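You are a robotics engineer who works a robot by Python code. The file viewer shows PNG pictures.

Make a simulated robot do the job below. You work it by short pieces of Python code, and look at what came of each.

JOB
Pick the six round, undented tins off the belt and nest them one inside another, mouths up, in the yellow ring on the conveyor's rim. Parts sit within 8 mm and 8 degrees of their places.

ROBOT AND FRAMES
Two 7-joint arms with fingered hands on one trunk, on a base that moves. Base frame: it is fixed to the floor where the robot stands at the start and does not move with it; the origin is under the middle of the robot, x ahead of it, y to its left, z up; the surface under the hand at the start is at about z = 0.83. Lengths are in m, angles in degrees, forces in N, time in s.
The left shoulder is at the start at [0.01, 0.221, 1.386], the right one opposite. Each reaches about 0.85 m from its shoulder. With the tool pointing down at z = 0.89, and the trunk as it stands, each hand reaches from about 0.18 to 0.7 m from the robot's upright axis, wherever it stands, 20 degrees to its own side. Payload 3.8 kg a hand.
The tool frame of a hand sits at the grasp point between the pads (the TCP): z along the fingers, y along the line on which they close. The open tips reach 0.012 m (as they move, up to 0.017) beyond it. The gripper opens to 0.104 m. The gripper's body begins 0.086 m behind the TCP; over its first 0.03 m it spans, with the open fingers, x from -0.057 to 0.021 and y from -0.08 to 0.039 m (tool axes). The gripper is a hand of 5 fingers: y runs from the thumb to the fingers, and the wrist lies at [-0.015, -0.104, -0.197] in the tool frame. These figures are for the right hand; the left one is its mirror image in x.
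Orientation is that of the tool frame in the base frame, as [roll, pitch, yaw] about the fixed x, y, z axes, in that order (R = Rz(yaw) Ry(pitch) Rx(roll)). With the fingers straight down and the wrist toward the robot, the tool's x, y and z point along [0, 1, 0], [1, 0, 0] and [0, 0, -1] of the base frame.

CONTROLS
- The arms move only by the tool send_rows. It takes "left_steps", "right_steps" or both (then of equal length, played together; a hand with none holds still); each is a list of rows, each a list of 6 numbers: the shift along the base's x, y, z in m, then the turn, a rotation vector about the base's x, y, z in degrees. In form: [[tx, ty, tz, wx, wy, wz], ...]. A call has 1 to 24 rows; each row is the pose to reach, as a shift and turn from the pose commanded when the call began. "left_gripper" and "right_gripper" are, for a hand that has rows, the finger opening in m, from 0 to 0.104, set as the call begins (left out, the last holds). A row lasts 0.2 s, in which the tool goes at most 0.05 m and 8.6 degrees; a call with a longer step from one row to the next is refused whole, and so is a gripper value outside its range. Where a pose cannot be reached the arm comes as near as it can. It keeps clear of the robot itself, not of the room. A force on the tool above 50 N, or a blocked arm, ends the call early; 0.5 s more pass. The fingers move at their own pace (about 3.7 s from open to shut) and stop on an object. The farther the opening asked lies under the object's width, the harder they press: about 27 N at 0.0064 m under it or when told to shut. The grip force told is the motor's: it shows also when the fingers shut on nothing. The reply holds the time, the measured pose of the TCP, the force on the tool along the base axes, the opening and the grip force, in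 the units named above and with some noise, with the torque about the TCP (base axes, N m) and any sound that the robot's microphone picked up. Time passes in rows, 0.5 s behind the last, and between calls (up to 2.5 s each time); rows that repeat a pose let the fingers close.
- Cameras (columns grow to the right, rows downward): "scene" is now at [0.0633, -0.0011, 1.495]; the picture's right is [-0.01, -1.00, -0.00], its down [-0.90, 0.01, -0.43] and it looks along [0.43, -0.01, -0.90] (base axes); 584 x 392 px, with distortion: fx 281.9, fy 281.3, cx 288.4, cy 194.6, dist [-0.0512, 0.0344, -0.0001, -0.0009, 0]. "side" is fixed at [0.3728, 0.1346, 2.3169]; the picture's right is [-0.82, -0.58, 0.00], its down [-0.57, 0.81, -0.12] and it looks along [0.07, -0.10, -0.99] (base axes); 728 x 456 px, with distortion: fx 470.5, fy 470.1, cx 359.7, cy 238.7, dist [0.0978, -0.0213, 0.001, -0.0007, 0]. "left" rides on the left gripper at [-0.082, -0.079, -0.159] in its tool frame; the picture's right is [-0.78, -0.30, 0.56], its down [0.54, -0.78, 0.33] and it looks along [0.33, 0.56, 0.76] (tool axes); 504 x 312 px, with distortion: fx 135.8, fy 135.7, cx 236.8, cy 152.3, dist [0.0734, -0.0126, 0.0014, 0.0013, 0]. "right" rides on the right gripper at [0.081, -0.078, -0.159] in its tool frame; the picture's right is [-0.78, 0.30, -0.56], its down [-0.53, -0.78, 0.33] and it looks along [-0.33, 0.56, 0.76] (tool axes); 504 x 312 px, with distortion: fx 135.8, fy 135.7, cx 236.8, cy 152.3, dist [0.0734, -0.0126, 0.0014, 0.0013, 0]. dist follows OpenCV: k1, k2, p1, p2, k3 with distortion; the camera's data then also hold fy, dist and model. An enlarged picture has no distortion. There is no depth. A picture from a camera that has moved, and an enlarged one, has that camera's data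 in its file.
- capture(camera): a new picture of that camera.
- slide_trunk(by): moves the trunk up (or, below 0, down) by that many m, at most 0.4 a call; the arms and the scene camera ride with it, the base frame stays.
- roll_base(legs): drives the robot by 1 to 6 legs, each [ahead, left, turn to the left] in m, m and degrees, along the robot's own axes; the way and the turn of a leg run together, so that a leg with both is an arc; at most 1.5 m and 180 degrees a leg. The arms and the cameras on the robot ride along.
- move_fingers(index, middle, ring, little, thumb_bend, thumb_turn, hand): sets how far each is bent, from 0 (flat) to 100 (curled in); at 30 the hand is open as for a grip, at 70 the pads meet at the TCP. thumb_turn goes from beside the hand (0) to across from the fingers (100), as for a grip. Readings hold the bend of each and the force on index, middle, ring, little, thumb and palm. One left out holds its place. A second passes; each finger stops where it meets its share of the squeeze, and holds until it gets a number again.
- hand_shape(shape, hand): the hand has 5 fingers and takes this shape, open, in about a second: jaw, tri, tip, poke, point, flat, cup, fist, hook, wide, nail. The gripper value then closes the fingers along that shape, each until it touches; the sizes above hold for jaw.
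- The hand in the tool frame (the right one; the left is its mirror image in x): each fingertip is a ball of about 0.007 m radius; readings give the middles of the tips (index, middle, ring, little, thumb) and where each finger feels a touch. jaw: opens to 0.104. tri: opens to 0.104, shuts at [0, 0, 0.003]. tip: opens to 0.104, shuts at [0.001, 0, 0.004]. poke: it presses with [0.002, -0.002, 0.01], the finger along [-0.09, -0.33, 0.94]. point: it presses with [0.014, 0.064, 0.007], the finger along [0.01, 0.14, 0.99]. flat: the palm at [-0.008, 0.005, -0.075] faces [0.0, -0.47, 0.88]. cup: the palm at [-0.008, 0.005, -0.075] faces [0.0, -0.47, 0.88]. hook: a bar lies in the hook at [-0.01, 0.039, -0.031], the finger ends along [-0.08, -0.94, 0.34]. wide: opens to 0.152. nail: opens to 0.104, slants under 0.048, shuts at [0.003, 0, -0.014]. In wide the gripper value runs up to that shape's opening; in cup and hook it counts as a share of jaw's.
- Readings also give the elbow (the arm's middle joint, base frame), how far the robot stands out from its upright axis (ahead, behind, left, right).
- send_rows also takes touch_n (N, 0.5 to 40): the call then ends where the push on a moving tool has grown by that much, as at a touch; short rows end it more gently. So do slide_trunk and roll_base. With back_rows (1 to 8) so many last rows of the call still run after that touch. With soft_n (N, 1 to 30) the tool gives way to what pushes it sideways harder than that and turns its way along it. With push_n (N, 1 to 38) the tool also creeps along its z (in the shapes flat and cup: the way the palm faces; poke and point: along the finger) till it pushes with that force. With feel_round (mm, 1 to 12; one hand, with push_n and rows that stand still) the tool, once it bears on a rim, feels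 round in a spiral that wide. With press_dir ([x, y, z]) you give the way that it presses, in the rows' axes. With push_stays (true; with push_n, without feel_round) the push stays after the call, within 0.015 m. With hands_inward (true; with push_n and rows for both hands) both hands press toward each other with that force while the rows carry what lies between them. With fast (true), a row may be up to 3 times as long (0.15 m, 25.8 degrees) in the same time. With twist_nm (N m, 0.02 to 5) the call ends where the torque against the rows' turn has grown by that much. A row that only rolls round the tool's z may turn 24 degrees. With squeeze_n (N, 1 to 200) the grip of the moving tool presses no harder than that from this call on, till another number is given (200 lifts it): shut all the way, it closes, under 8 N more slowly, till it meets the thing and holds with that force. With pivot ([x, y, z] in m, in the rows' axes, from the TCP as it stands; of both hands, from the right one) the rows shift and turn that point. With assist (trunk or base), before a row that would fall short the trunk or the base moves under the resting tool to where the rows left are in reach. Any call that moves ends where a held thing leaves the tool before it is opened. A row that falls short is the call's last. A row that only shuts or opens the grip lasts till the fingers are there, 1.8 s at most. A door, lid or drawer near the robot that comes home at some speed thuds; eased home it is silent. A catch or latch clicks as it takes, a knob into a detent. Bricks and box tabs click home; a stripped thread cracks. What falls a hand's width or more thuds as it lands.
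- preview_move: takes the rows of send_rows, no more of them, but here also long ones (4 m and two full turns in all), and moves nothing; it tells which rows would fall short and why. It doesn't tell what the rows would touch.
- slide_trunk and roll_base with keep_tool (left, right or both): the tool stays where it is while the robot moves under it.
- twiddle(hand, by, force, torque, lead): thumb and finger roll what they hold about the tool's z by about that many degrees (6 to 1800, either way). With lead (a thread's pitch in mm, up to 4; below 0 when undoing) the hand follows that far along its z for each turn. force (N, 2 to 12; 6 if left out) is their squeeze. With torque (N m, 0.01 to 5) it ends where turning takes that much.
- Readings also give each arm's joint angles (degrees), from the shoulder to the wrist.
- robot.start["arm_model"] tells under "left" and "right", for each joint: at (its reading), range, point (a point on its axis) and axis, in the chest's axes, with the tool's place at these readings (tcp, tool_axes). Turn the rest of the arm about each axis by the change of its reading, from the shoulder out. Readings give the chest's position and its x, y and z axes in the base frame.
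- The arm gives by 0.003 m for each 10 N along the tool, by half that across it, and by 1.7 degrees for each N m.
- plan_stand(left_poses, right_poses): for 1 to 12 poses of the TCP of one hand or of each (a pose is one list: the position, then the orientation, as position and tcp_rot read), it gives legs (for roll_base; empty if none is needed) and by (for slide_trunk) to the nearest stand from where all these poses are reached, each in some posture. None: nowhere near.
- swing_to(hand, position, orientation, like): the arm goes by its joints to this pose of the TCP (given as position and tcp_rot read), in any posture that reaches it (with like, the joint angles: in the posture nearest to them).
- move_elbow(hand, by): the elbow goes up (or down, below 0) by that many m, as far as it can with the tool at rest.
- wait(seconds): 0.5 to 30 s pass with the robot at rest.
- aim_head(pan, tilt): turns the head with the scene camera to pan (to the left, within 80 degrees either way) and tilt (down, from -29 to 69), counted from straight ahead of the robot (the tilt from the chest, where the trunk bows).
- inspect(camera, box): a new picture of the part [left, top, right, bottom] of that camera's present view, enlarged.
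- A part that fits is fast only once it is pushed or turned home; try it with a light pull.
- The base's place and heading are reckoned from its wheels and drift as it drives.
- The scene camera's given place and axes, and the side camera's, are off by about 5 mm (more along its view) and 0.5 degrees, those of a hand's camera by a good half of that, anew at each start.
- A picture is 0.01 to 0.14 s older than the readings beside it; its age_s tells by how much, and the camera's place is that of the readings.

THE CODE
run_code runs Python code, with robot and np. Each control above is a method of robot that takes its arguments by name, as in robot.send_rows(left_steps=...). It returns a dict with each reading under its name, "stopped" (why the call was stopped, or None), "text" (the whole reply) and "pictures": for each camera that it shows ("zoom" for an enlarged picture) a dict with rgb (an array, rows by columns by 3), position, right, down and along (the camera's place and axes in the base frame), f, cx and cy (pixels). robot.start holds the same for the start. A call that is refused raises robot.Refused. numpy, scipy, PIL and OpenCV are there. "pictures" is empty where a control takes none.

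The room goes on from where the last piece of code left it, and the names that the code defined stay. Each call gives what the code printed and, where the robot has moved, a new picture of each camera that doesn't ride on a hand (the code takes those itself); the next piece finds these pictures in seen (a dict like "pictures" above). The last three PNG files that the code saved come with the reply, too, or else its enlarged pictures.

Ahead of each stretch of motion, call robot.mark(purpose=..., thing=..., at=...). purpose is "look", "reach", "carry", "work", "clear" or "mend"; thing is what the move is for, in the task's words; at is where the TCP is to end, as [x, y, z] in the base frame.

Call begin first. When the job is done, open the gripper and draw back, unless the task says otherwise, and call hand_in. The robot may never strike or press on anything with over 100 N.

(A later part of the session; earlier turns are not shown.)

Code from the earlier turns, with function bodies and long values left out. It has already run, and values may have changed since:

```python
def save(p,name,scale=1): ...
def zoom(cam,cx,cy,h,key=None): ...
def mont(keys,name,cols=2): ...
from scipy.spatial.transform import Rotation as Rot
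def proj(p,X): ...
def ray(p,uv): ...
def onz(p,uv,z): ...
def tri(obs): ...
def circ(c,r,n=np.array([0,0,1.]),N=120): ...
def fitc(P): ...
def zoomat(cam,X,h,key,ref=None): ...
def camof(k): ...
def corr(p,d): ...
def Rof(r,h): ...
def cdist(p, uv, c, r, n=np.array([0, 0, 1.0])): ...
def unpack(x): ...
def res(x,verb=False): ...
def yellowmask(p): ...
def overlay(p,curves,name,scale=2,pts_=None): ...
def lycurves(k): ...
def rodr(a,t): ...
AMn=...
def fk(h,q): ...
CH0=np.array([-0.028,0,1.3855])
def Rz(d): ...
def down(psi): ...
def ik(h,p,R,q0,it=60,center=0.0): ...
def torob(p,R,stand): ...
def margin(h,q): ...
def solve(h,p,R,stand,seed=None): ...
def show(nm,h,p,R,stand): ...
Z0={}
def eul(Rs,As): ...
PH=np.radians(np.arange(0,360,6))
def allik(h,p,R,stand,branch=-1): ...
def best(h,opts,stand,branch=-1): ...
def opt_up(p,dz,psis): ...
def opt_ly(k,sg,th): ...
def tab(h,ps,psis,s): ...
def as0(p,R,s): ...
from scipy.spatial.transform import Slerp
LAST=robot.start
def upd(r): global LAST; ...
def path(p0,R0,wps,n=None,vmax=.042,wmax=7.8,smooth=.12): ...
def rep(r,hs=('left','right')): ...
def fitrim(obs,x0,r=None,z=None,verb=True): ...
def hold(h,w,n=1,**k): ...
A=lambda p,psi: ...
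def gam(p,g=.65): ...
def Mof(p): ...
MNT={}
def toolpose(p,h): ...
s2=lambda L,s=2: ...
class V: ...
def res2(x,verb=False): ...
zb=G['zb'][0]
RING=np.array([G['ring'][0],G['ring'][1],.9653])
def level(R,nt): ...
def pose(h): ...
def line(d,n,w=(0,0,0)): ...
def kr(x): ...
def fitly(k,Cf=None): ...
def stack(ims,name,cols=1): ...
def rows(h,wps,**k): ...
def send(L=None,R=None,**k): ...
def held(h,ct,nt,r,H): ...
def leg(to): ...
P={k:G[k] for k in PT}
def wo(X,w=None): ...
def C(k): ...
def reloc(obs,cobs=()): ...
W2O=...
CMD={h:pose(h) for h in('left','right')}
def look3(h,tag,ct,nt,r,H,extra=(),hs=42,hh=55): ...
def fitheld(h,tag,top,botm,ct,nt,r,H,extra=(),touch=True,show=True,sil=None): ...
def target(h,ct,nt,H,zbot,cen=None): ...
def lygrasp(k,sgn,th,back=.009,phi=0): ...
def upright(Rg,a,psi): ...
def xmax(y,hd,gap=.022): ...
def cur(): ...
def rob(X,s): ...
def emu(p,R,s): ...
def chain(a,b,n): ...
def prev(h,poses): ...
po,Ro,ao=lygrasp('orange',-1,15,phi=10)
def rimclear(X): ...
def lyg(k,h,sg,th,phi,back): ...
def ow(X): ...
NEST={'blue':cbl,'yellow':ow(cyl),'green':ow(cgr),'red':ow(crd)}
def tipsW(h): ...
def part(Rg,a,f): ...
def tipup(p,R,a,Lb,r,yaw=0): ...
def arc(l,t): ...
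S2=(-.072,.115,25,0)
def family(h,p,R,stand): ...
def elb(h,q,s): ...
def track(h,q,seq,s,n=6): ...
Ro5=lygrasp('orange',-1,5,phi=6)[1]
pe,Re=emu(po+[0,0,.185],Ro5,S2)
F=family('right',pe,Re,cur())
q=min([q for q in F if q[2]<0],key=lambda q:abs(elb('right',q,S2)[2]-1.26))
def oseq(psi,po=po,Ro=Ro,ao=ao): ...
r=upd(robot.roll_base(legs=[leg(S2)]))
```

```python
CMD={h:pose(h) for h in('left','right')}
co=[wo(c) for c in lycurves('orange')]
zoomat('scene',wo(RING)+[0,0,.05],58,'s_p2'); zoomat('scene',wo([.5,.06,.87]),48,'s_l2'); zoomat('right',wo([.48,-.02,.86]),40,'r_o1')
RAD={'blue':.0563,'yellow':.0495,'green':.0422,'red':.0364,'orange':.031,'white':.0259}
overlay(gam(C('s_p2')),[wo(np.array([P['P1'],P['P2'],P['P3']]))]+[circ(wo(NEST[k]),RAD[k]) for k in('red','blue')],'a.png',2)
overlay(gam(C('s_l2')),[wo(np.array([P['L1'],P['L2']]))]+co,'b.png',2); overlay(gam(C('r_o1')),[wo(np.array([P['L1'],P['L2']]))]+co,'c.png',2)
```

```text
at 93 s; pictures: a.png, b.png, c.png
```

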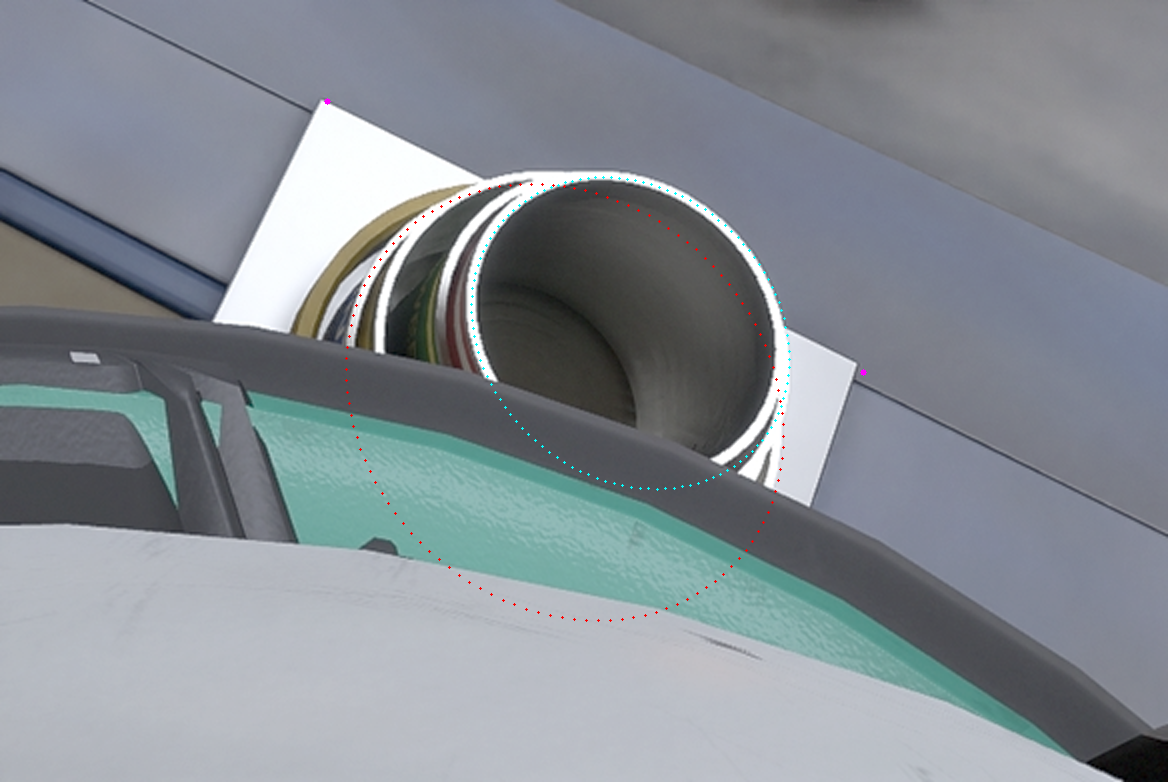

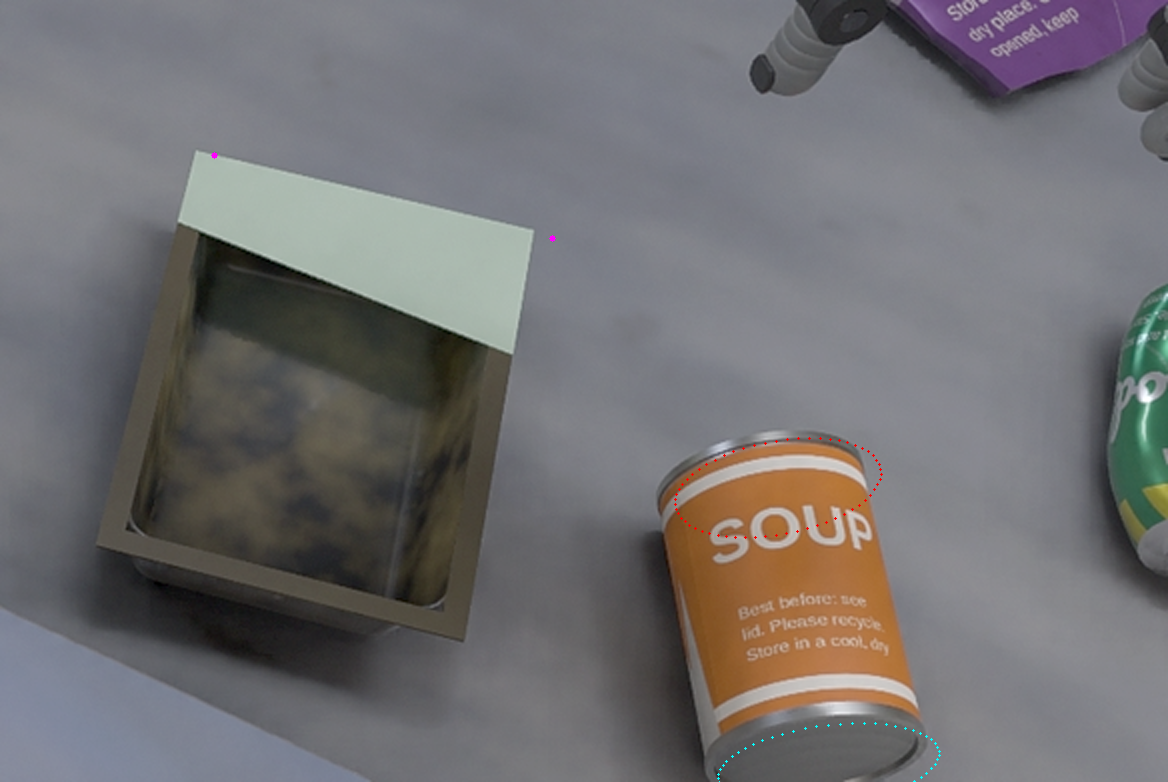

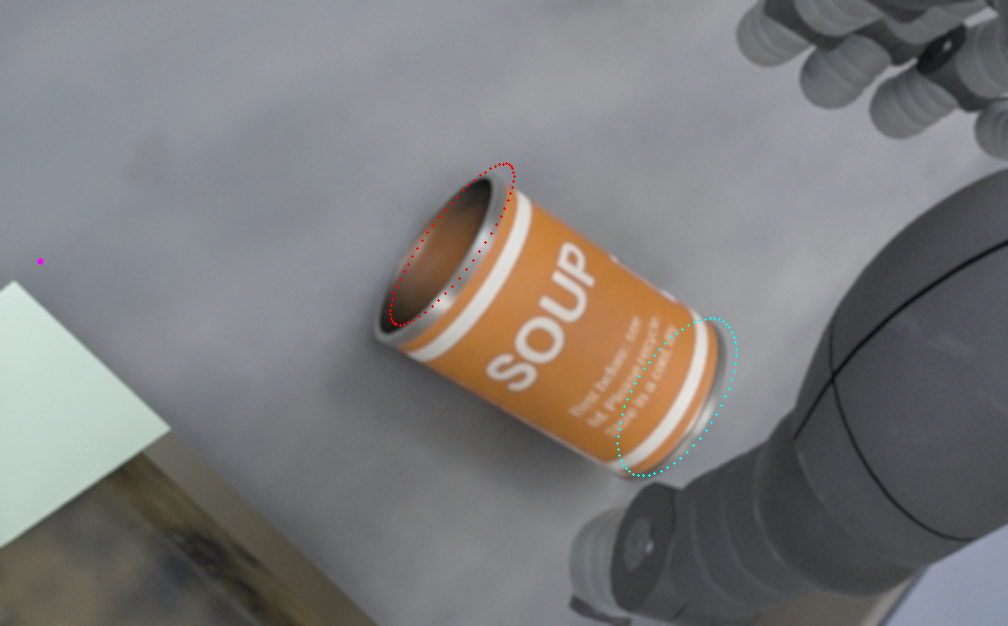

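```python
W2O_1=W2O.copy()
W2O=reloc([('s_p2','P1',s2((322,99))),('s_p2','P2',s2((858,364))),('s_l2','L1',s2((195,151))),('s_l2','L2',s2((534,230))),('r_o1','L2',s2((14,280)))],[('s_p2',s2([(600,171),(789,360),(466,300),(730,222)]),NEST['red'],.0366)])
co=[wo(c) for c in lycurves('orange')]
overlay(gam(C('s_l2')),[wo(np.array([P['L1'],P['L2']]))]+co,'a.png',2); overlay(gam(C('r_o1')),[wo(np.array([P['L1'],P['L2']]))]+co,'b.png',2)
po,Ro,ao=lyg('orange','right',-1,17,10,.0125); RG=wo(RING)
def oseq(psi,yaw,a_tool=None):
    Ru=upright(Ro,ao,psi); tu=tipup(po,Ro,ao,.09,.031,yaw=yaw); tu=[(p+np.array([-.012,0,0])*(i+1),R) for i,(p,R) in enumerate(tu)]
    Ru=level(Ru,np.array([np.cos(np.radians(25)),0,-np.sin(np.radians(25))])); sl=Slerp([0,1],Rot.from_matrix([tu[-1][1],Ru]))
    return [(po,Ro)]+tu+[(po+[-.11,.005,.21],sl(.45).as_matrix()),([.25,.03,1.195],sl(.85).as_matrix()),(RG+[0,0,.222],Ru),(RG+[0,0,.115],Ru)]
q=np.array(LAST['right_joint angles'])
for psi,yaw in((60,60),(70,60),(70,80),(80,80)):
    print(psi,yaw,prev('right',oseq(psi,yaw))); track('right',q,[CMD['right']]+oseq(psi,yaw),cur())
```

```text
[-0.002   0.0025  0.5664] [-0.3  0.3  0.6 -0.6  0.3  0.  -0.3  0.1 -0.6 -2.   0.7  1.1  1.   1.8]
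60 60 every row is in reach
   [ 0.5  -0.01  0.87] [ 42.  35. -59.  55.  38. -92. 106.] 0.1 elbow [ 0.28 -0.12  1.21]
   [ 0.49 -0.01  0.89] [ 32.  53. -59.  87.  32. -82. 112.] 0.0 elbow [ 0.25 -0.21  1.23]
   [ 0.47 -0.01  0.91] [ 23.  68. -59. 104.  25. -60. 116.] 0.0 elbow [ 0.23 -0.28  1.27]
   [ 0.46 -0.01  0.93] [ 15.  79. -58. 108.  12. -31. 125.] 0.0 elbow [ 0.21 -0.31  1.31]
   [ 0.45 -0.01  0.95] [-21.  78. -22. 101. -35.   0. 162.] 0.1 elbow [ 0.18 -0.33  1.31]
   [ 0.39 -0.01  1.08] [-65.  73.  37. 108. -38.  37. 161.] 0.0 elbow [ 0.13 -0.35  1.33]
   [0.25 0.03 1.2 ] [-66.  59.  52. 131. -45.  60. 172.] 0.2 elbow [ 0.07 -0.36  1.32]
   [0.15 0.04 1.19] [-66.  47.  44. 143. -52.  66. 170.] 0.2 elbow [ 0.01 -0.35  1.29]
   [0.15 0.04 1.08] [-59.  51.  21. 129. -57.  60. 154.] 0.0 elbow [ 0.04 -0.35  1.27]
70 60 every row is in reach
   [ 0.5  -0.01  0.87] [ 42.  35. -59.  55.  38. -92. 106.] 0.1 elbow [ 0.28 -0.12  1.21]
   [ 0.49 -0.01  0.89] [ 32.  53. -59.  87.  32. -82. 112.] 0.0 elbow [ 0.25 -0.21  1.23]
   [ 0.47 -0.01  0.91] [ 23.  68. -59. 104.  25. -60. 116.] 0.0 elbow [ 0.23 -0.28  1.27]
   [ 0.46 -0.01  0.93] [ 15.  79. -58. 108.  12. -31. 125.] 0.0 elbow [ 0.21 -0.31  1.31]
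   [ 0.45 -0.01  0.95] [-21.  78. -22. 101. -35.   0. 162.] 0.1 elbow [ 0.18 -0.33  1.31]
   [ 0.39 -0.01  1.08] [-60.  75.  33. 105. -37.  42. 159.] 0.0 elbow [ 0.15 -0.35  1.33]
   [0.25 0.03 1.2 ] [-64.  67.  50. 126. -40.  65. 167.] 0.0 elbow [ 0.11 -0.36  1.33]
   [0.15 0.04 1.19] [-66.  60.  43. 138. -45.  66. 164.] 0.2 elbow [ 0.07 -0.36  1.31]
   [0.15 0.04 1.08] [-57.  71.  15. 125. -43.  56. 145.] 0.1 elbow [ 0.12 -0.35  1.31]
70 80 every row is in reach
   [ 0.5  -0.01  0.87] [ 42.  35. -59.  55.  38. -92. 106.] 0.1 elbow [ 0.28 -0.12  1.21]
   [ 0.49 -0.01  0.89] [ 32.  54. -60.  88.  32. -79. 109.] 0.0 elbow [ 0.25 -0.22  1.23]
   [ 0.47 -0.01  0.91] [ 23.  70. -60. 103.  27. -53. 107.] 0.0 elbow [ 0.23 -0.28  1.28]
   [ 0.46 -0.01  0.93] [ 19.  81. -62. 102.  30. -17.  98.] 0.1 elbow [ 0.21 -0.31  1.32]
   [ 0.45 -0.01  0.95] [  8.  78. -48.  88. 157. -24. -39.] 0.1 elbow [ 0.2  -0.31  1.31]
   [ 0.39 -0.01  1.08] [ 10.  92. -45.  98. 164. -48. -41.] 0.9 elbow [ 0.2  -0.32  1.38]
   [0.25 0.03 1.2 ] [ 44. 106. -70. 124. 164. -57. -35.] 0.2 elbow [ 0.16 -0.34  1.43]
   [0.15 0.04 1.19] [ 42. 109. -77. 138. 163. -52. -42.] 0.0 elbow [ 0.14 -0.35  1.44]
   [0.15 0.04 1.08] [ 36.  94. -86. 125. 160. -47. -54.] 0.0 elbow [ 0.19 -0.33  1.38]
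80 80 every row is in reach
   [ 0.5  -0.01  0.87] [ 42.  35. -59.  55.  38. -92. 106.] 0.1 elbow [ 0.28 -0.12  1.21]
   [ 0.49 -0.01  0.89] [ 32.  54. -60.  88.  32. -79. 109.] 0.0 elbow [ 0.25 -0.22  1.23]
   [ 0.47 -0.01  0.91] [ 23.  70. -60. 103.  27. -53. 107.] 0.0 elbow [ 0.23 -0.28  1.28]
   [ 0.46 -0.01  0.93] [ 19.  81. -62. 102.  30. -17.  98.] 0.1 elbow [ 0.21 -0.31  1.32]
   [ 0.45 -0.01  0.95] [  8.  78. -48.  88. 157. -24. -39.] 0.1 elbow [ 0.2  -0.31  1.31]
   [ 0.39 -0.01  1.08] [ 13.  89. -45.  95. 157. -54. -37.] 0.0 elbow [ 0.21 -0.32  1.36]
   [0.25 0.03 1.2 ] [ 21. 102. -47. 120. 164. -63. -36.] 0.3 elbow [ 0.19 -0.33  1.43]
   [0.15 0.04 1.19] [ 20. 104. -52. 134. 162. -58. -42.] 0.0 elbow [ 0.18 -0.33  1.44]
   [0.15 0.04 1.08] [ 12.  88. -57. 121. 151. -55. -46.] 0.0 elbow [ 0.2  -0.32  1.35]
at 93 s; pictures: scene, side, a.png, b.png
```

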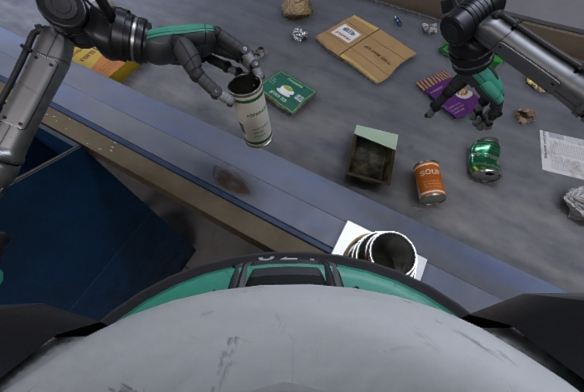

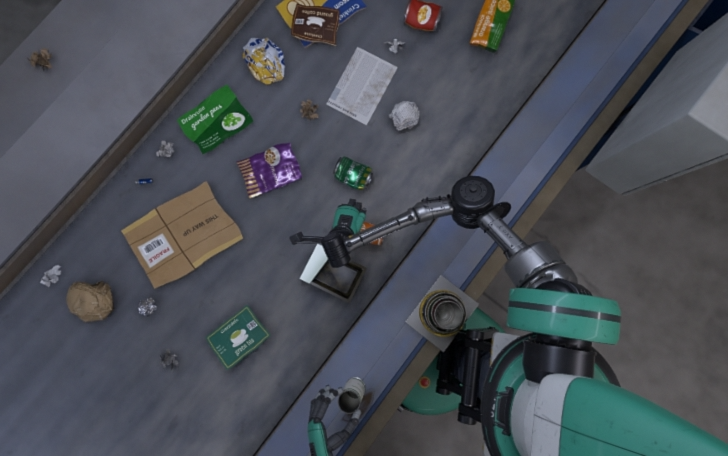

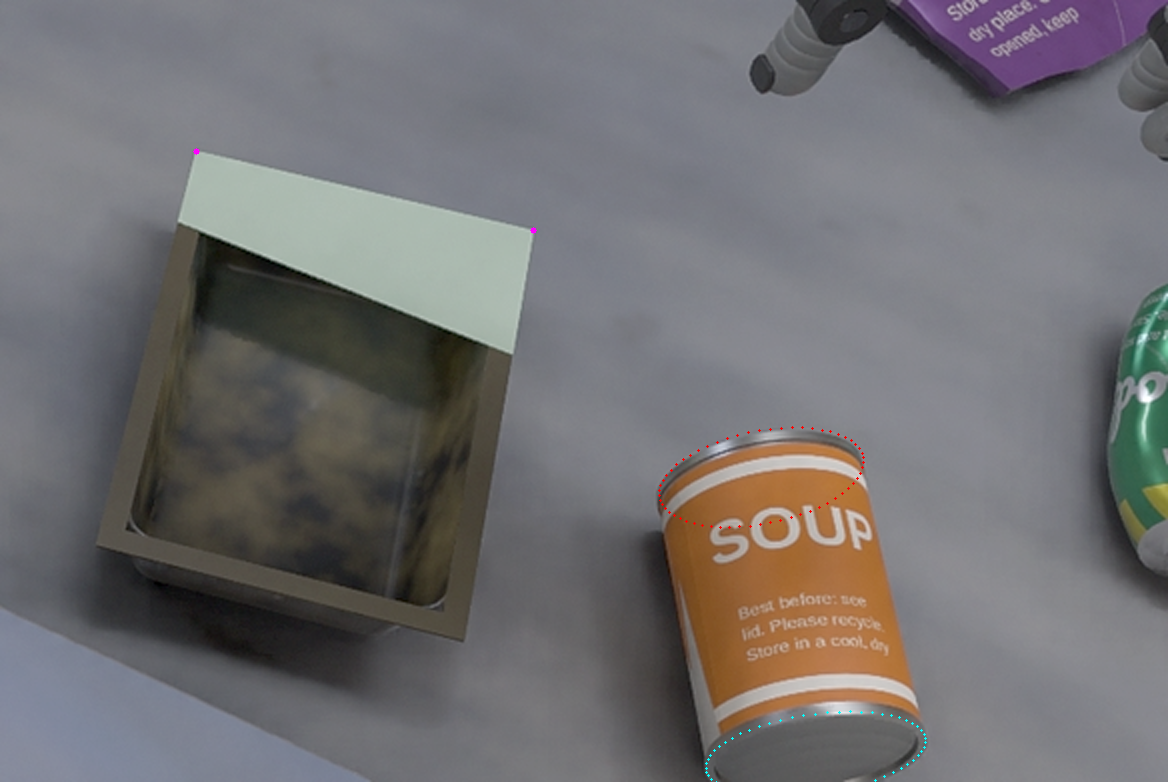

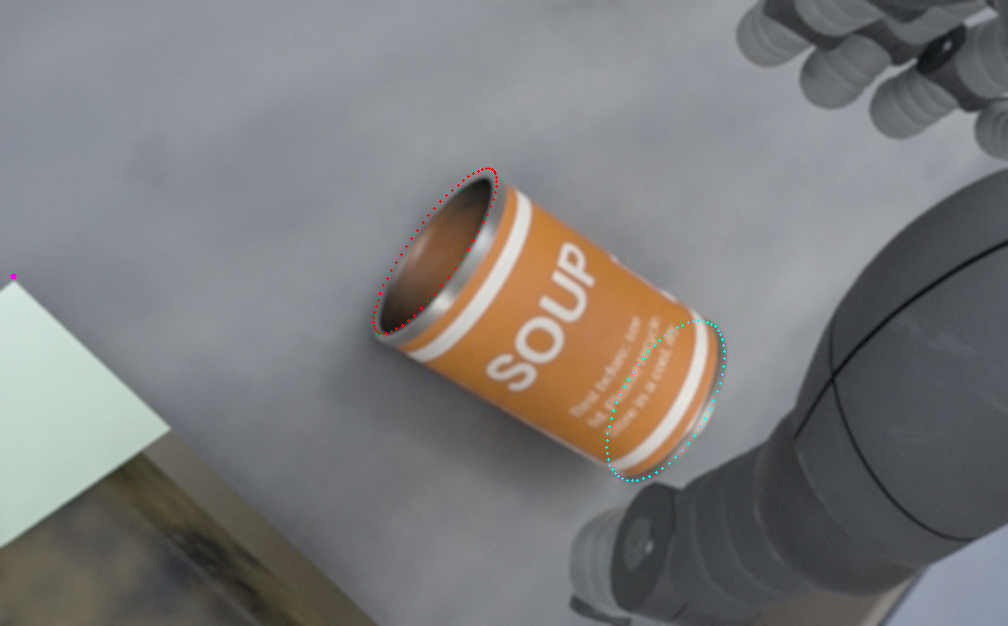

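```python
def oseq(psi,p=None,R=None):
    p=po if p is None else p; R=Ro if R is None else R
    tu=[(p+[dx,0,.09*np.sin(np.radians(al))-.031*(1-np.cos(np.radians(al)))+m],Rz(yw)@part(R,ao,al/90)) for al,yw,m,dx in((10,12,.006,0),(20,50,.009,-.005),(32,88,.013,-.02),(46,116,.035,-.05))]
    Ru=level(upright(R,ao,psi),np.array([np.cos(np.radians(25)),0,-np.sin(np.radians(25))])); sl=Slerp([0,1],Rot.from_matrix([tu[-1][1],Ru]))
    return tu+[(p+[-.13,.01,.22],sl(.55).as_matrix()),([.25,.03,1.195],sl(.92).as_matrix()),(RG+[0,0,.222],Ru),(RG+[0,0,.115],Ru)]
for psi in(80,90):
    print(psi,prev('right',[(po,Ro)]+oseq(psi))); track('right',q,[CMD['right'],(po,Ro)]+oseq(psi),cur())
robot.mark(purpose='reach',thing='orange tin',at=po.tolist())
rw=rows('right',[(po+[0,0,.075],Ro),(po,Ro)],vmax=.018,smooth=.1); print(len(rw))
r=send(R=rw,right_gripper=.083)
```

```text
80 every row is in reach
   [ 0.5  -0.01  0.87] [ 42.  35. -59.  55.  38. -92. 106.] 0.1 elbow [ 0.28 -0.12  1.21]
   [ 0.5  -0.01  0.89] [ 36.  47. -59.  78.  34. -86. 108.] 0.0 elbow [ 0.26 -0.19  1.22]
   [ 0.49 -0.01  0.9 ] [ 30.  64. -62.  95.  33. -57.  87.] 0.0 elbow [ 0.24 -0.26  1.26]
   [ 0.48 -0.01  0.92] [ 33.  74. -67.  91.  79. -26.  22.] 0.0 elbow [ 0.23 -0.29  1.3 ]
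   [ 0.45 -0.01  0.96] [ 31.  70. -58.  78. 124. -51. -39.] 0.0 elbow [ 0.24 -0.28  1.29]
   [ 0.37 -0.    1.09] [ 32.  81. -54.  91. 140. -71. -36.] 0.0 elbow [ 0.23 -0.3   1.33]
   [0.25 0.03 1.2 ] [ 32.  95. -53. 116. 157. -70. -32.] 0.0 elbow [ 0.2  -0.33  1.4 ]
   [0.15 0.04 1.19] [ 29. 103. -60. 134. 160. -58. -39.] 0.0 elbow [ 0.18 -0.34  1.43]
   [0.15 0.04 1.08] [ 22.  88. -67. 121. 151. -55. -47.] 0.0 elbow [ 0.2  -0.32  1.36]
90 every row is in reach
   [ 0.5  -0.01  0.87] [ 42.  35. -59.  55.  38. -92. 106.] 0.1 elbow [ 0.28 -0.12  1.21]
   [ 0.5  -0.01  0.89] [ 36.  47. -59.  78.  34. -86. 108.] 0.0 elbow [ 0.26 -0.19  1.22]
   [ 0.49 -0.01  0.9 ] [ 30.  64. -62.  95.  33. -57.  87.] 0.0 elbow [ 0.24 -0.26  1.26]
   [ 0.48 -0.01  0.92] [ 33.  74. -67.  91.  79. -26.  22.] 0.0 elbow [ 0.23 -0.29  1.3 ]
   [ 0.45 -0.01  0.96] [ 31.  70. -58.  78. 124. -51. -39.] 0.0 elbow [ 0.24 -0.28  1.29]
   [ 0.37 -0.    1.09] [ 36.  77. -55.  87. 137. -77. -36.] 0.0 elbow [ 0.23 -0.29  1.32]
   [0.25 0.03 1.2 ] [ 36.  87. -53. 112. 150. -79. -28.] 0.0 elbow [ 0.21 -0.32  1.36]
   [0.15 0.04 1.19] [ 31.  94. -58. 130. 152. -67. -32.] 0.0 elbow [ 0.2  -0.33  1.39]
   [0.15 0.04 1.08] [ 24.  81. -64. 117. 143. -64. -41.] 0.0 elbow [ 0.21 -0.31  1.33]
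13
t 95.9 stopped None base [-0.0661, 0.1148, 27.6] chest [-0.0965, 0.1026, 1.3851] ["right joints allow a turn about the tool's z of: [20.0, -140.0]"]
right {'position': [0.4986, -0.0158, 0.8633], 'tcp_rot': [-169.5, 16.5, 26.9], 'wrist_force': [0.0, 0.0, -0.2], 'grip_width': 0.0846, 'gripper_force': 0.1, 'finger forces': [0.1, 0.1, 0.0, 0.1, 0.1, 0.0], 'bend': [38.0, 38.0, 38.0, 41.0, 38.0, 98.0], 'fingertips': [[0.0059, 0.0475, 0.0036], [-0.0112, 0.0485, 0.004], [-0.0276, 0.049, -0.0002], [-0.042, 0.0468, -0.0139], [0.0004, -0.0485, 0.003]], 'joint angles': [41.5, 34.1, -56.7, 53.6, 35.7, -91.7, 104.6], 'elbow': [0.2718, -0.116, 1.2035]}
right cmd [ 0.4988 -0.0136  0.8661] touch None mean None
at 96 s; pictures: scene, side
```

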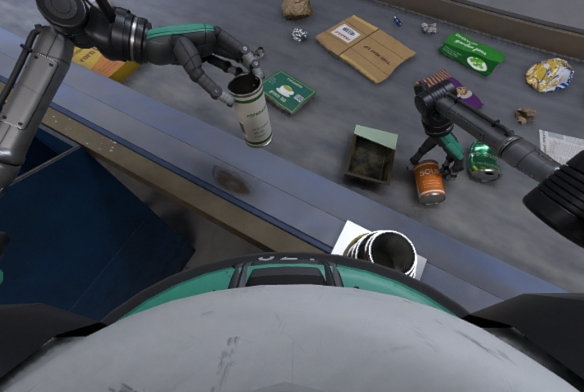

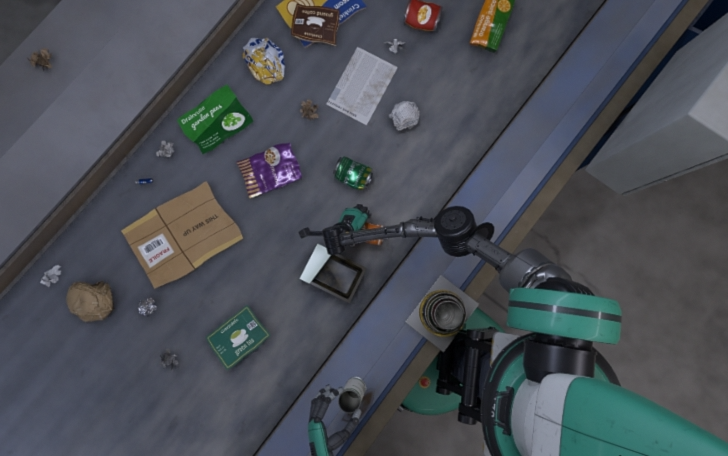

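```python
print(pose('right')[0],CMD['right'][0]); mouth=co[1].mean(0); tw=tipsW('right'); print('depth',np.round((mouth-tw)@ao,4),'z',np.round(tw[:,2],4),'off plane',np.round((tw-mouth)@np.cross(Ro[:,1],ao),4),'y',np.round((tw-mouth)@Ro[:,1],4))
zoomat('right',po-ao*.02,44,'r_o2'); overlay(gam(C('r_o2')),co+[tw],'a.png',2)
zoomat('scene',po-ao*.02,33,'s_o2'); overlay(gam(C('s_o2')),co+[tw],'b.png',2)
```

```text
[ 0.50017913 -0.01475425  0.86436632] [ 0.49880173 -0.013583    0.86614685]
depth [0.0051 0.0215 0.036  0.0458 0.0103] z [0.851  0.8553 0.8639 0.8813 0.8699] off plane [-0.0036  0.001   0.0097  0.027  -0.0013] y [ 0.0494  0.0504  0.051   0.0488 -0.0466]
at 96 s; pictures: a.png, b.png
```

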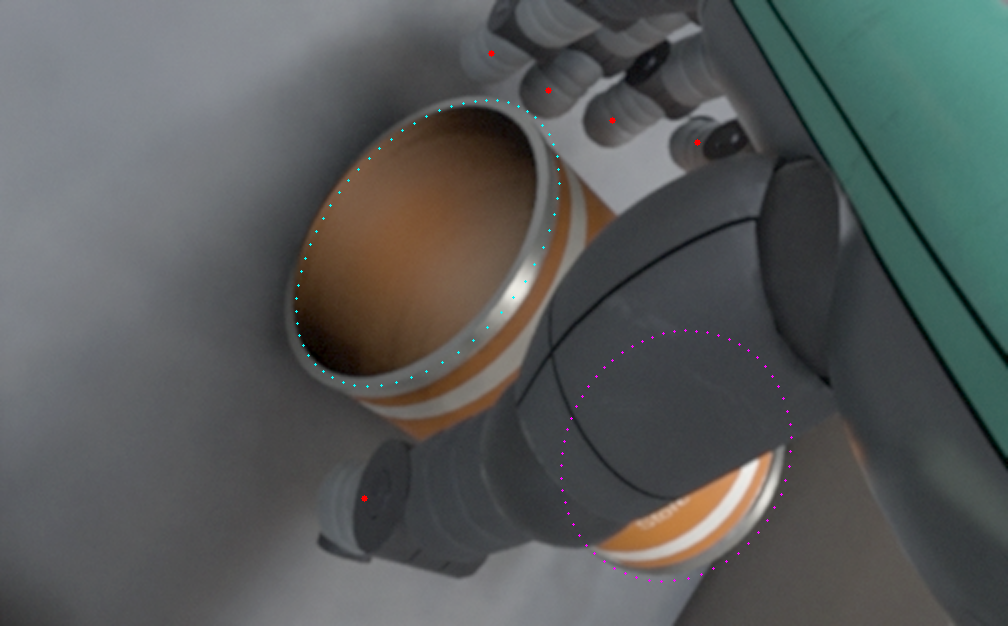

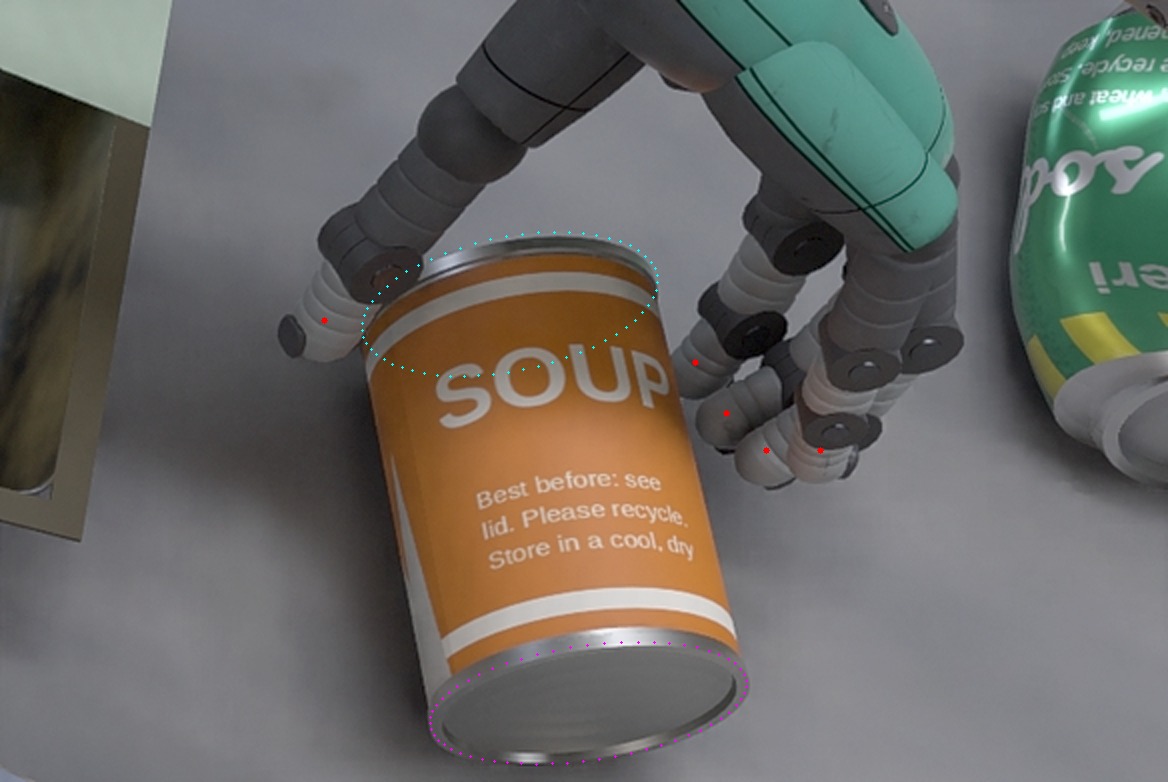

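```python
r=upd(robot.move_fingers(hand='right',index=62,middle=62,thumb_bend=60,ring=28,little=26)); rep(r,['right']); print(r.get('right_touch'))
zoomat('right',po-ao*.02,44,'r_o3'); overlay(gam(C('r_o3')),co+[tipsW('right')],'a.png',2)
zoomat('scene',po-ao*.02,33,'s_o3'); overlay(gam(C('s_o3')),co+[tipsW('right')],'b.png',2)
wr=oseq(90)
R_=rows('right',wr[:5],vmax=.04,wmax=7.6,smooth=.05); print(len(R_),np.linalg.norm(np.diff(R_[:,:3],axis=0),axis=1).max(),np.linalg.norm(np.diff(R_[:,3:],axis=0),axis=1).max())
for a in R_[::2]:
    R=Rot.from_rotvec(a[3:],degrees=True).as_matrix(); p=po+a[:3]; ax=R@ao; b=p+R@Ro@[0,0,.0035]-ax*.09
    print(np.round(p,3),'bottom',np.round(b,3),'low',round(b[2]-.031*np.hypot(*ax[:2])-zb,4),'little',np.round(p+R@Ro@[-.043,.06,-.019],3),'ring',np.round((p+R@Ro@[-.028,.06,0])[2],3),'cam',np.round(p+R@Ro@MNT['right'][0],2))
```

```text
t 97.1 stopped None base [-0.0661, 0.1148, 27.6] chest [-0.0966, 0.1027, 1.3851] []
right {'position': [0.4994, -0.0149, 0.8648], 'tcp_rot': [-169.5, 16.5, 26.9], 'wrist_force': [-0.2, 0.2, -0.4], 'grip_width': 0.0581, 'gripper_force': 5.3, 'finger forces': [2.9, 2.3, 0.0, 0.0, 5.6, 0.0], 'bend': [44.0, 44.0, 30.0, 45.0, 40.0, 98.0], 'fingertips': [[0.0075, 0.0388, 0.0058], [-0.012, 0.0394, 0.0053], [-0.0278, 0.0593, 0.0001], [-0.0407, 0.0422, -0.0125], [0.0027, -0.0336, 0.0051]], 'joint angles': [41.5, 34.2, -56.7, 53.7, 35.7, -91.8, 104.6], 'elbow': [0.2718, -0.116, 1.2035]}
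[[0.0077, 0.0341, 0.0058], [-0.0124, 0.0336, 0.0048], None, None, [0.0029, -0.0282, 0.0054]]
23 0.039620444054183385 7.705161255355029
[ 0.499 -0.014  0.869] bottom [ 0.416 -0.052  0.863] low 0.0003 little [ 0.494 -0.087  0.888] ring 0.866 cam [0.58 0.09 1.01]
[ 0.499 -0.014  0.885] bottom [ 0.425 -0.064  0.867] low 0.0047 little [ 0.504 -0.088  0.899] ring 0.878 cam [0.55 0.09 1.04]
[ 0.497 -0.014  0.893] bottom [ 0.438 -0.079  0.869] low 0.0065 little [ 0.52  -0.086  0.903] ring 0.884 cam [0.52 0.09 1.06]
[ 0.495 -0.014  0.899] bottom [ 0.456 -0.09   0.869] low 0.0075 little [ 0.535 -0.078  0.907] ring 0.889 cam [0.48 0.08 1.07]
[ 0.492 -0.014  0.906] bottom [ 0.474 -0.095  0.87 ] low 0.0089 little [ 0.547 -0.067  0.911] ring 0.894 cam [0.45 0.06 1.08]
[ 0.487 -0.014  0.913] bottom [ 0.488 -0.094  0.87 ] low 0.0102 little [ 0.553 -0.052  0.914] ring 0.898 cam [0.43 0.03 1.09]
[ 0.481 -0.014  0.92 ] bottom [ 0.502 -0.088  0.871] low 0.0119 little [ 0.554 -0.034  0.918] ring 0.904 cam [0.42 0.01 1.1 ]
[ 0.47  -0.014  0.933] bottom [ 0.505 -0.076  0.876] low 0.019 little [ 0.546 -0.016  0.927] ring 0.914 cam [ 0.42 -0.03  1.12]
[ 0.455 -0.014  0.949] bottom [ 0.499 -0.061  0.885] low 0.0298 little [0.529 0.003 0.939] ring 0.929 cam [ 0.42 -0.05  1.14]
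[ 0.425 -0.011  0.994] bottom [ 0.468 -0.043  0.921] low 0.0694 little [0.493 0.02  0.977] ring 0.971 cam [ 0.42 -0.07  1.18]
[ 0.385 -0.006  1.06 ] bottom [ 0.419 -0.026  0.978] low 0.1317 little [0.444 0.036 1.036] ring 1.034 cam [ 0.42 -0.08  1.24]
[ 0.369 -0.004  1.086] bottom [ 0.399 -0.02   1.002] low 0.1569 little [0.424 0.042 1.06 ] ring 1.059 cam [ 0.42 -0.08  1.26]
at 97 s; pictures: scene, side, a.png, b.png
```

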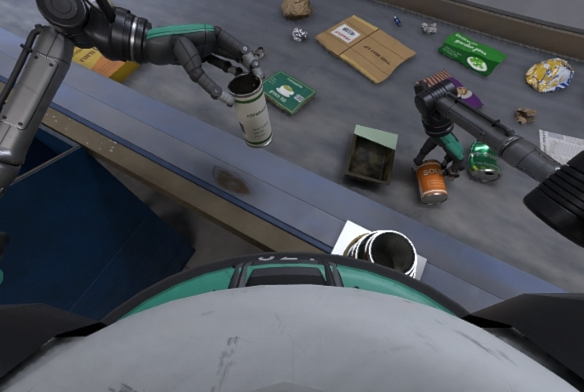

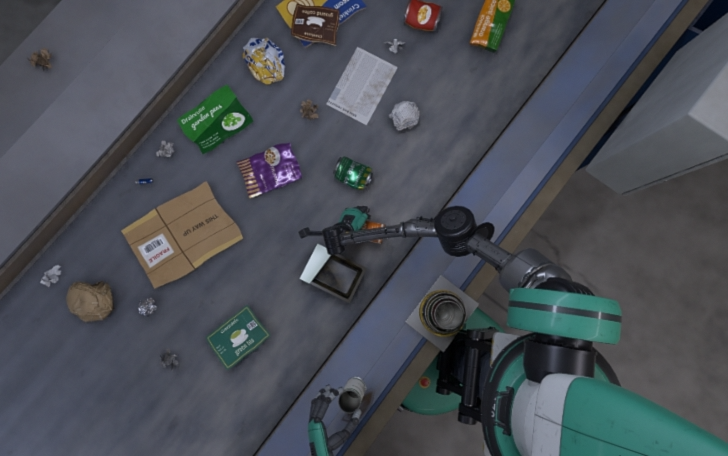

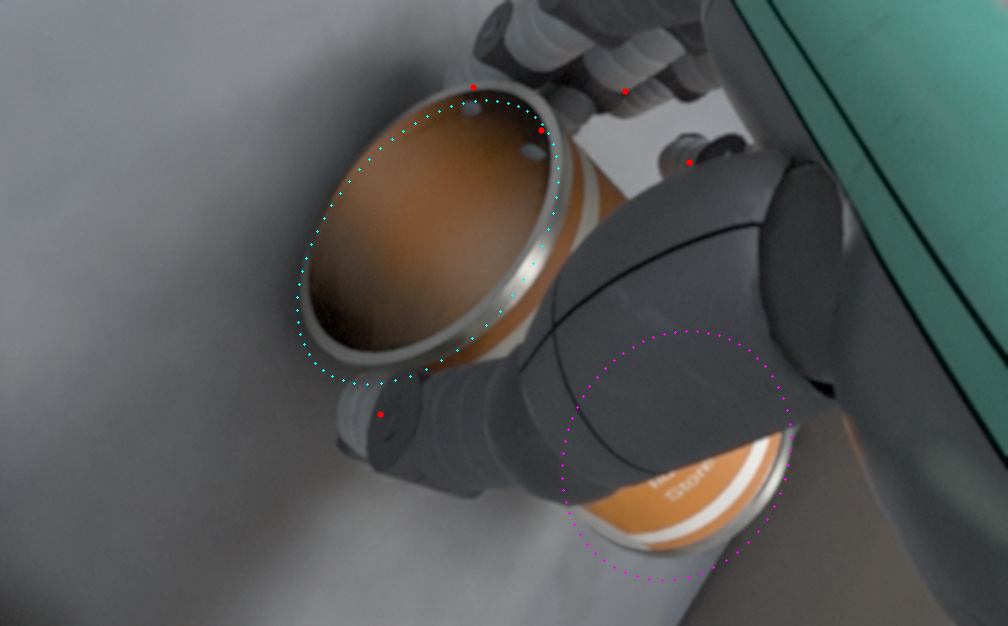

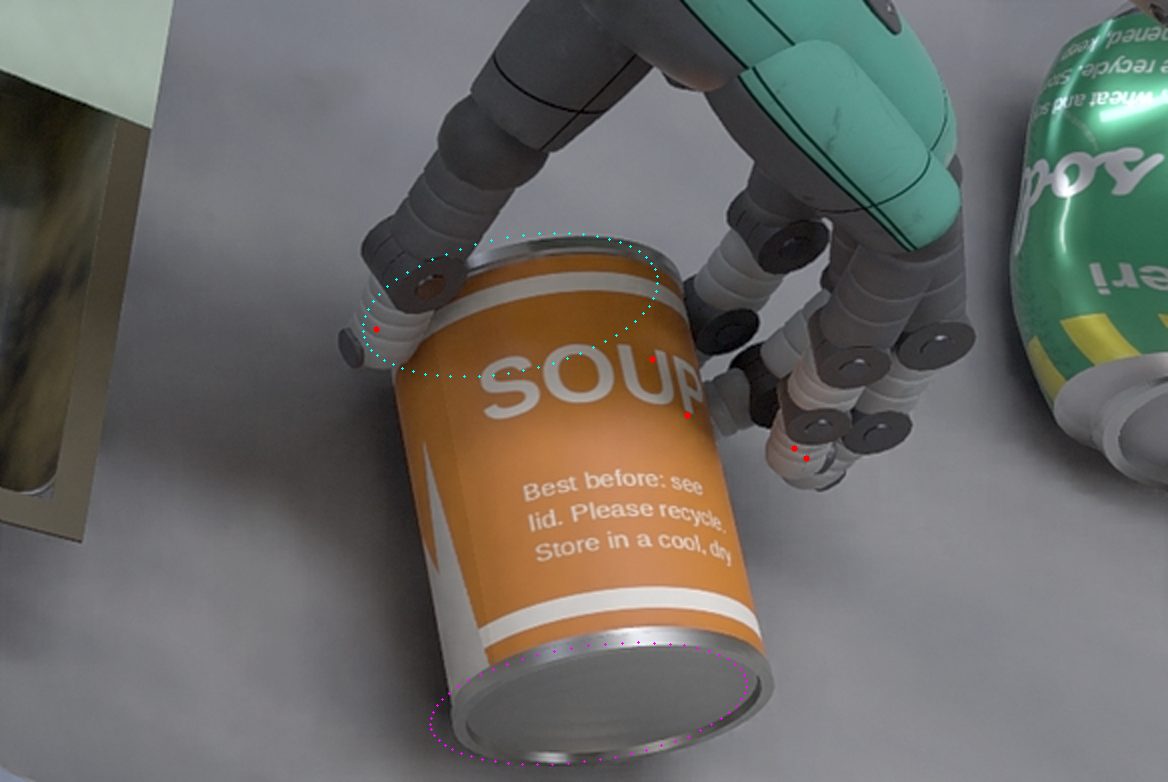

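```python
p_at,R_at=pose('right'); HO=.1025; ctO=R_at.T@(mouth-p_at); ctO[1]=.003
robot.mark(purpose='carry',thing='orange tin',at=(RG+[0,0,.118]).tolist())
R_=rows('right',wr[:4]+[([.35,0,1.12],Slerp([0,1],Rot.from_matrix([wr[3][1],wr[-1][1]]))(.7).as_matrix())],vmax=.044,wmax=7.8,smooth=.05); print(len(R_),np.linalg.norm(np.diff(R_[:,:3],axis=0),axis=1).max(),np.linalg.norm(np.diff(R_[:,3:],axis=0),axis=1).max())
print(robot.preview_move(right_steps=R_.tolist())['text'].split('\n')[0])
r=send(R=R_)
```

```text
23 0.04361794573830748 8.584058369021916
every row is in reach
t 102.2 stopped None base [-0.0661, 0.1148, 27.6] chest [-0.0962, 0.1018, 1.3842] ["right joints allow a turn about the tool's z of: [180.0, -50.0]"]
right {'position': [0.352, -0.0015, 1.1164], 'tcp_rot': [-172.9, -54.7, 165.0], 'wrist_force': [-0.6, -0.2, -0.9], 'grip_width': 0.0578, 'gripper_force': 5.1, 'finger forces': [3.4, 2.2, 0.0, 0.0, 5.6, 0.0], 'bend': [44.0, 44.0, 29.0, 44.0, 40.0, 98.0], 'fingertips': [[0.0075, 0.0388, 0.0058], [-0.012, 0.0394, 0.0053], [-0.0283, 0.0608, 0.0], [-0.0405, 0.0416, -0.0131], [0.0027, -0.0336, 0.0051]], 'joint angles': [34.3, 75.5, -50.1, 87.0, 138.5, -85.6, -34.5], 'elbow': [0.2321, -0.2875, 1.3172]}
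right cmd [0.35 0.   1.12] touch [[0.0068, 0.0341, 0.0063], [-0.0119, 0.034, 0.0047], None, None, [0.0032, -0.0271, 0.0046]] mean None
at 102 s; pictures: scene, side
```

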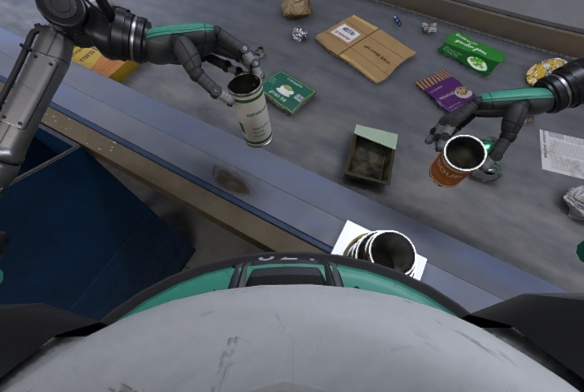

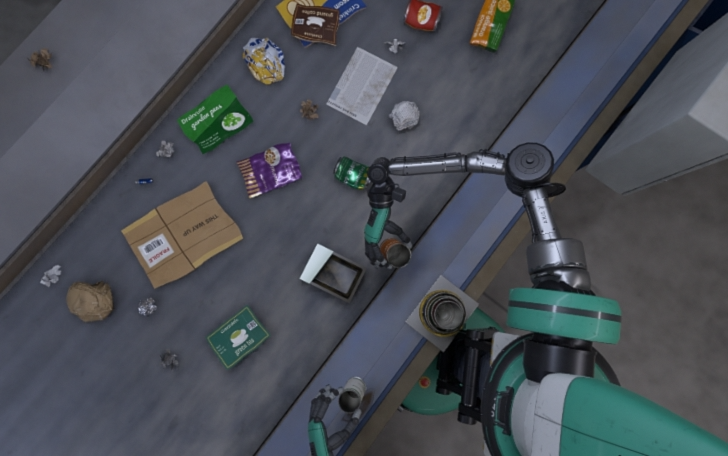

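```python
ntO=np.array([np.cos(np.radians(25)),0,-np.sin(np.radians(25))])
look3('right','o4',ctO,ntO,.031,HO,hs=44,hh=50)
```

```text
pose [ 0.3504 -0.0039  1.1185] cmd [0.35 0.   1.12]
at 102 s; pictures: a.png, b.png, c.png
```

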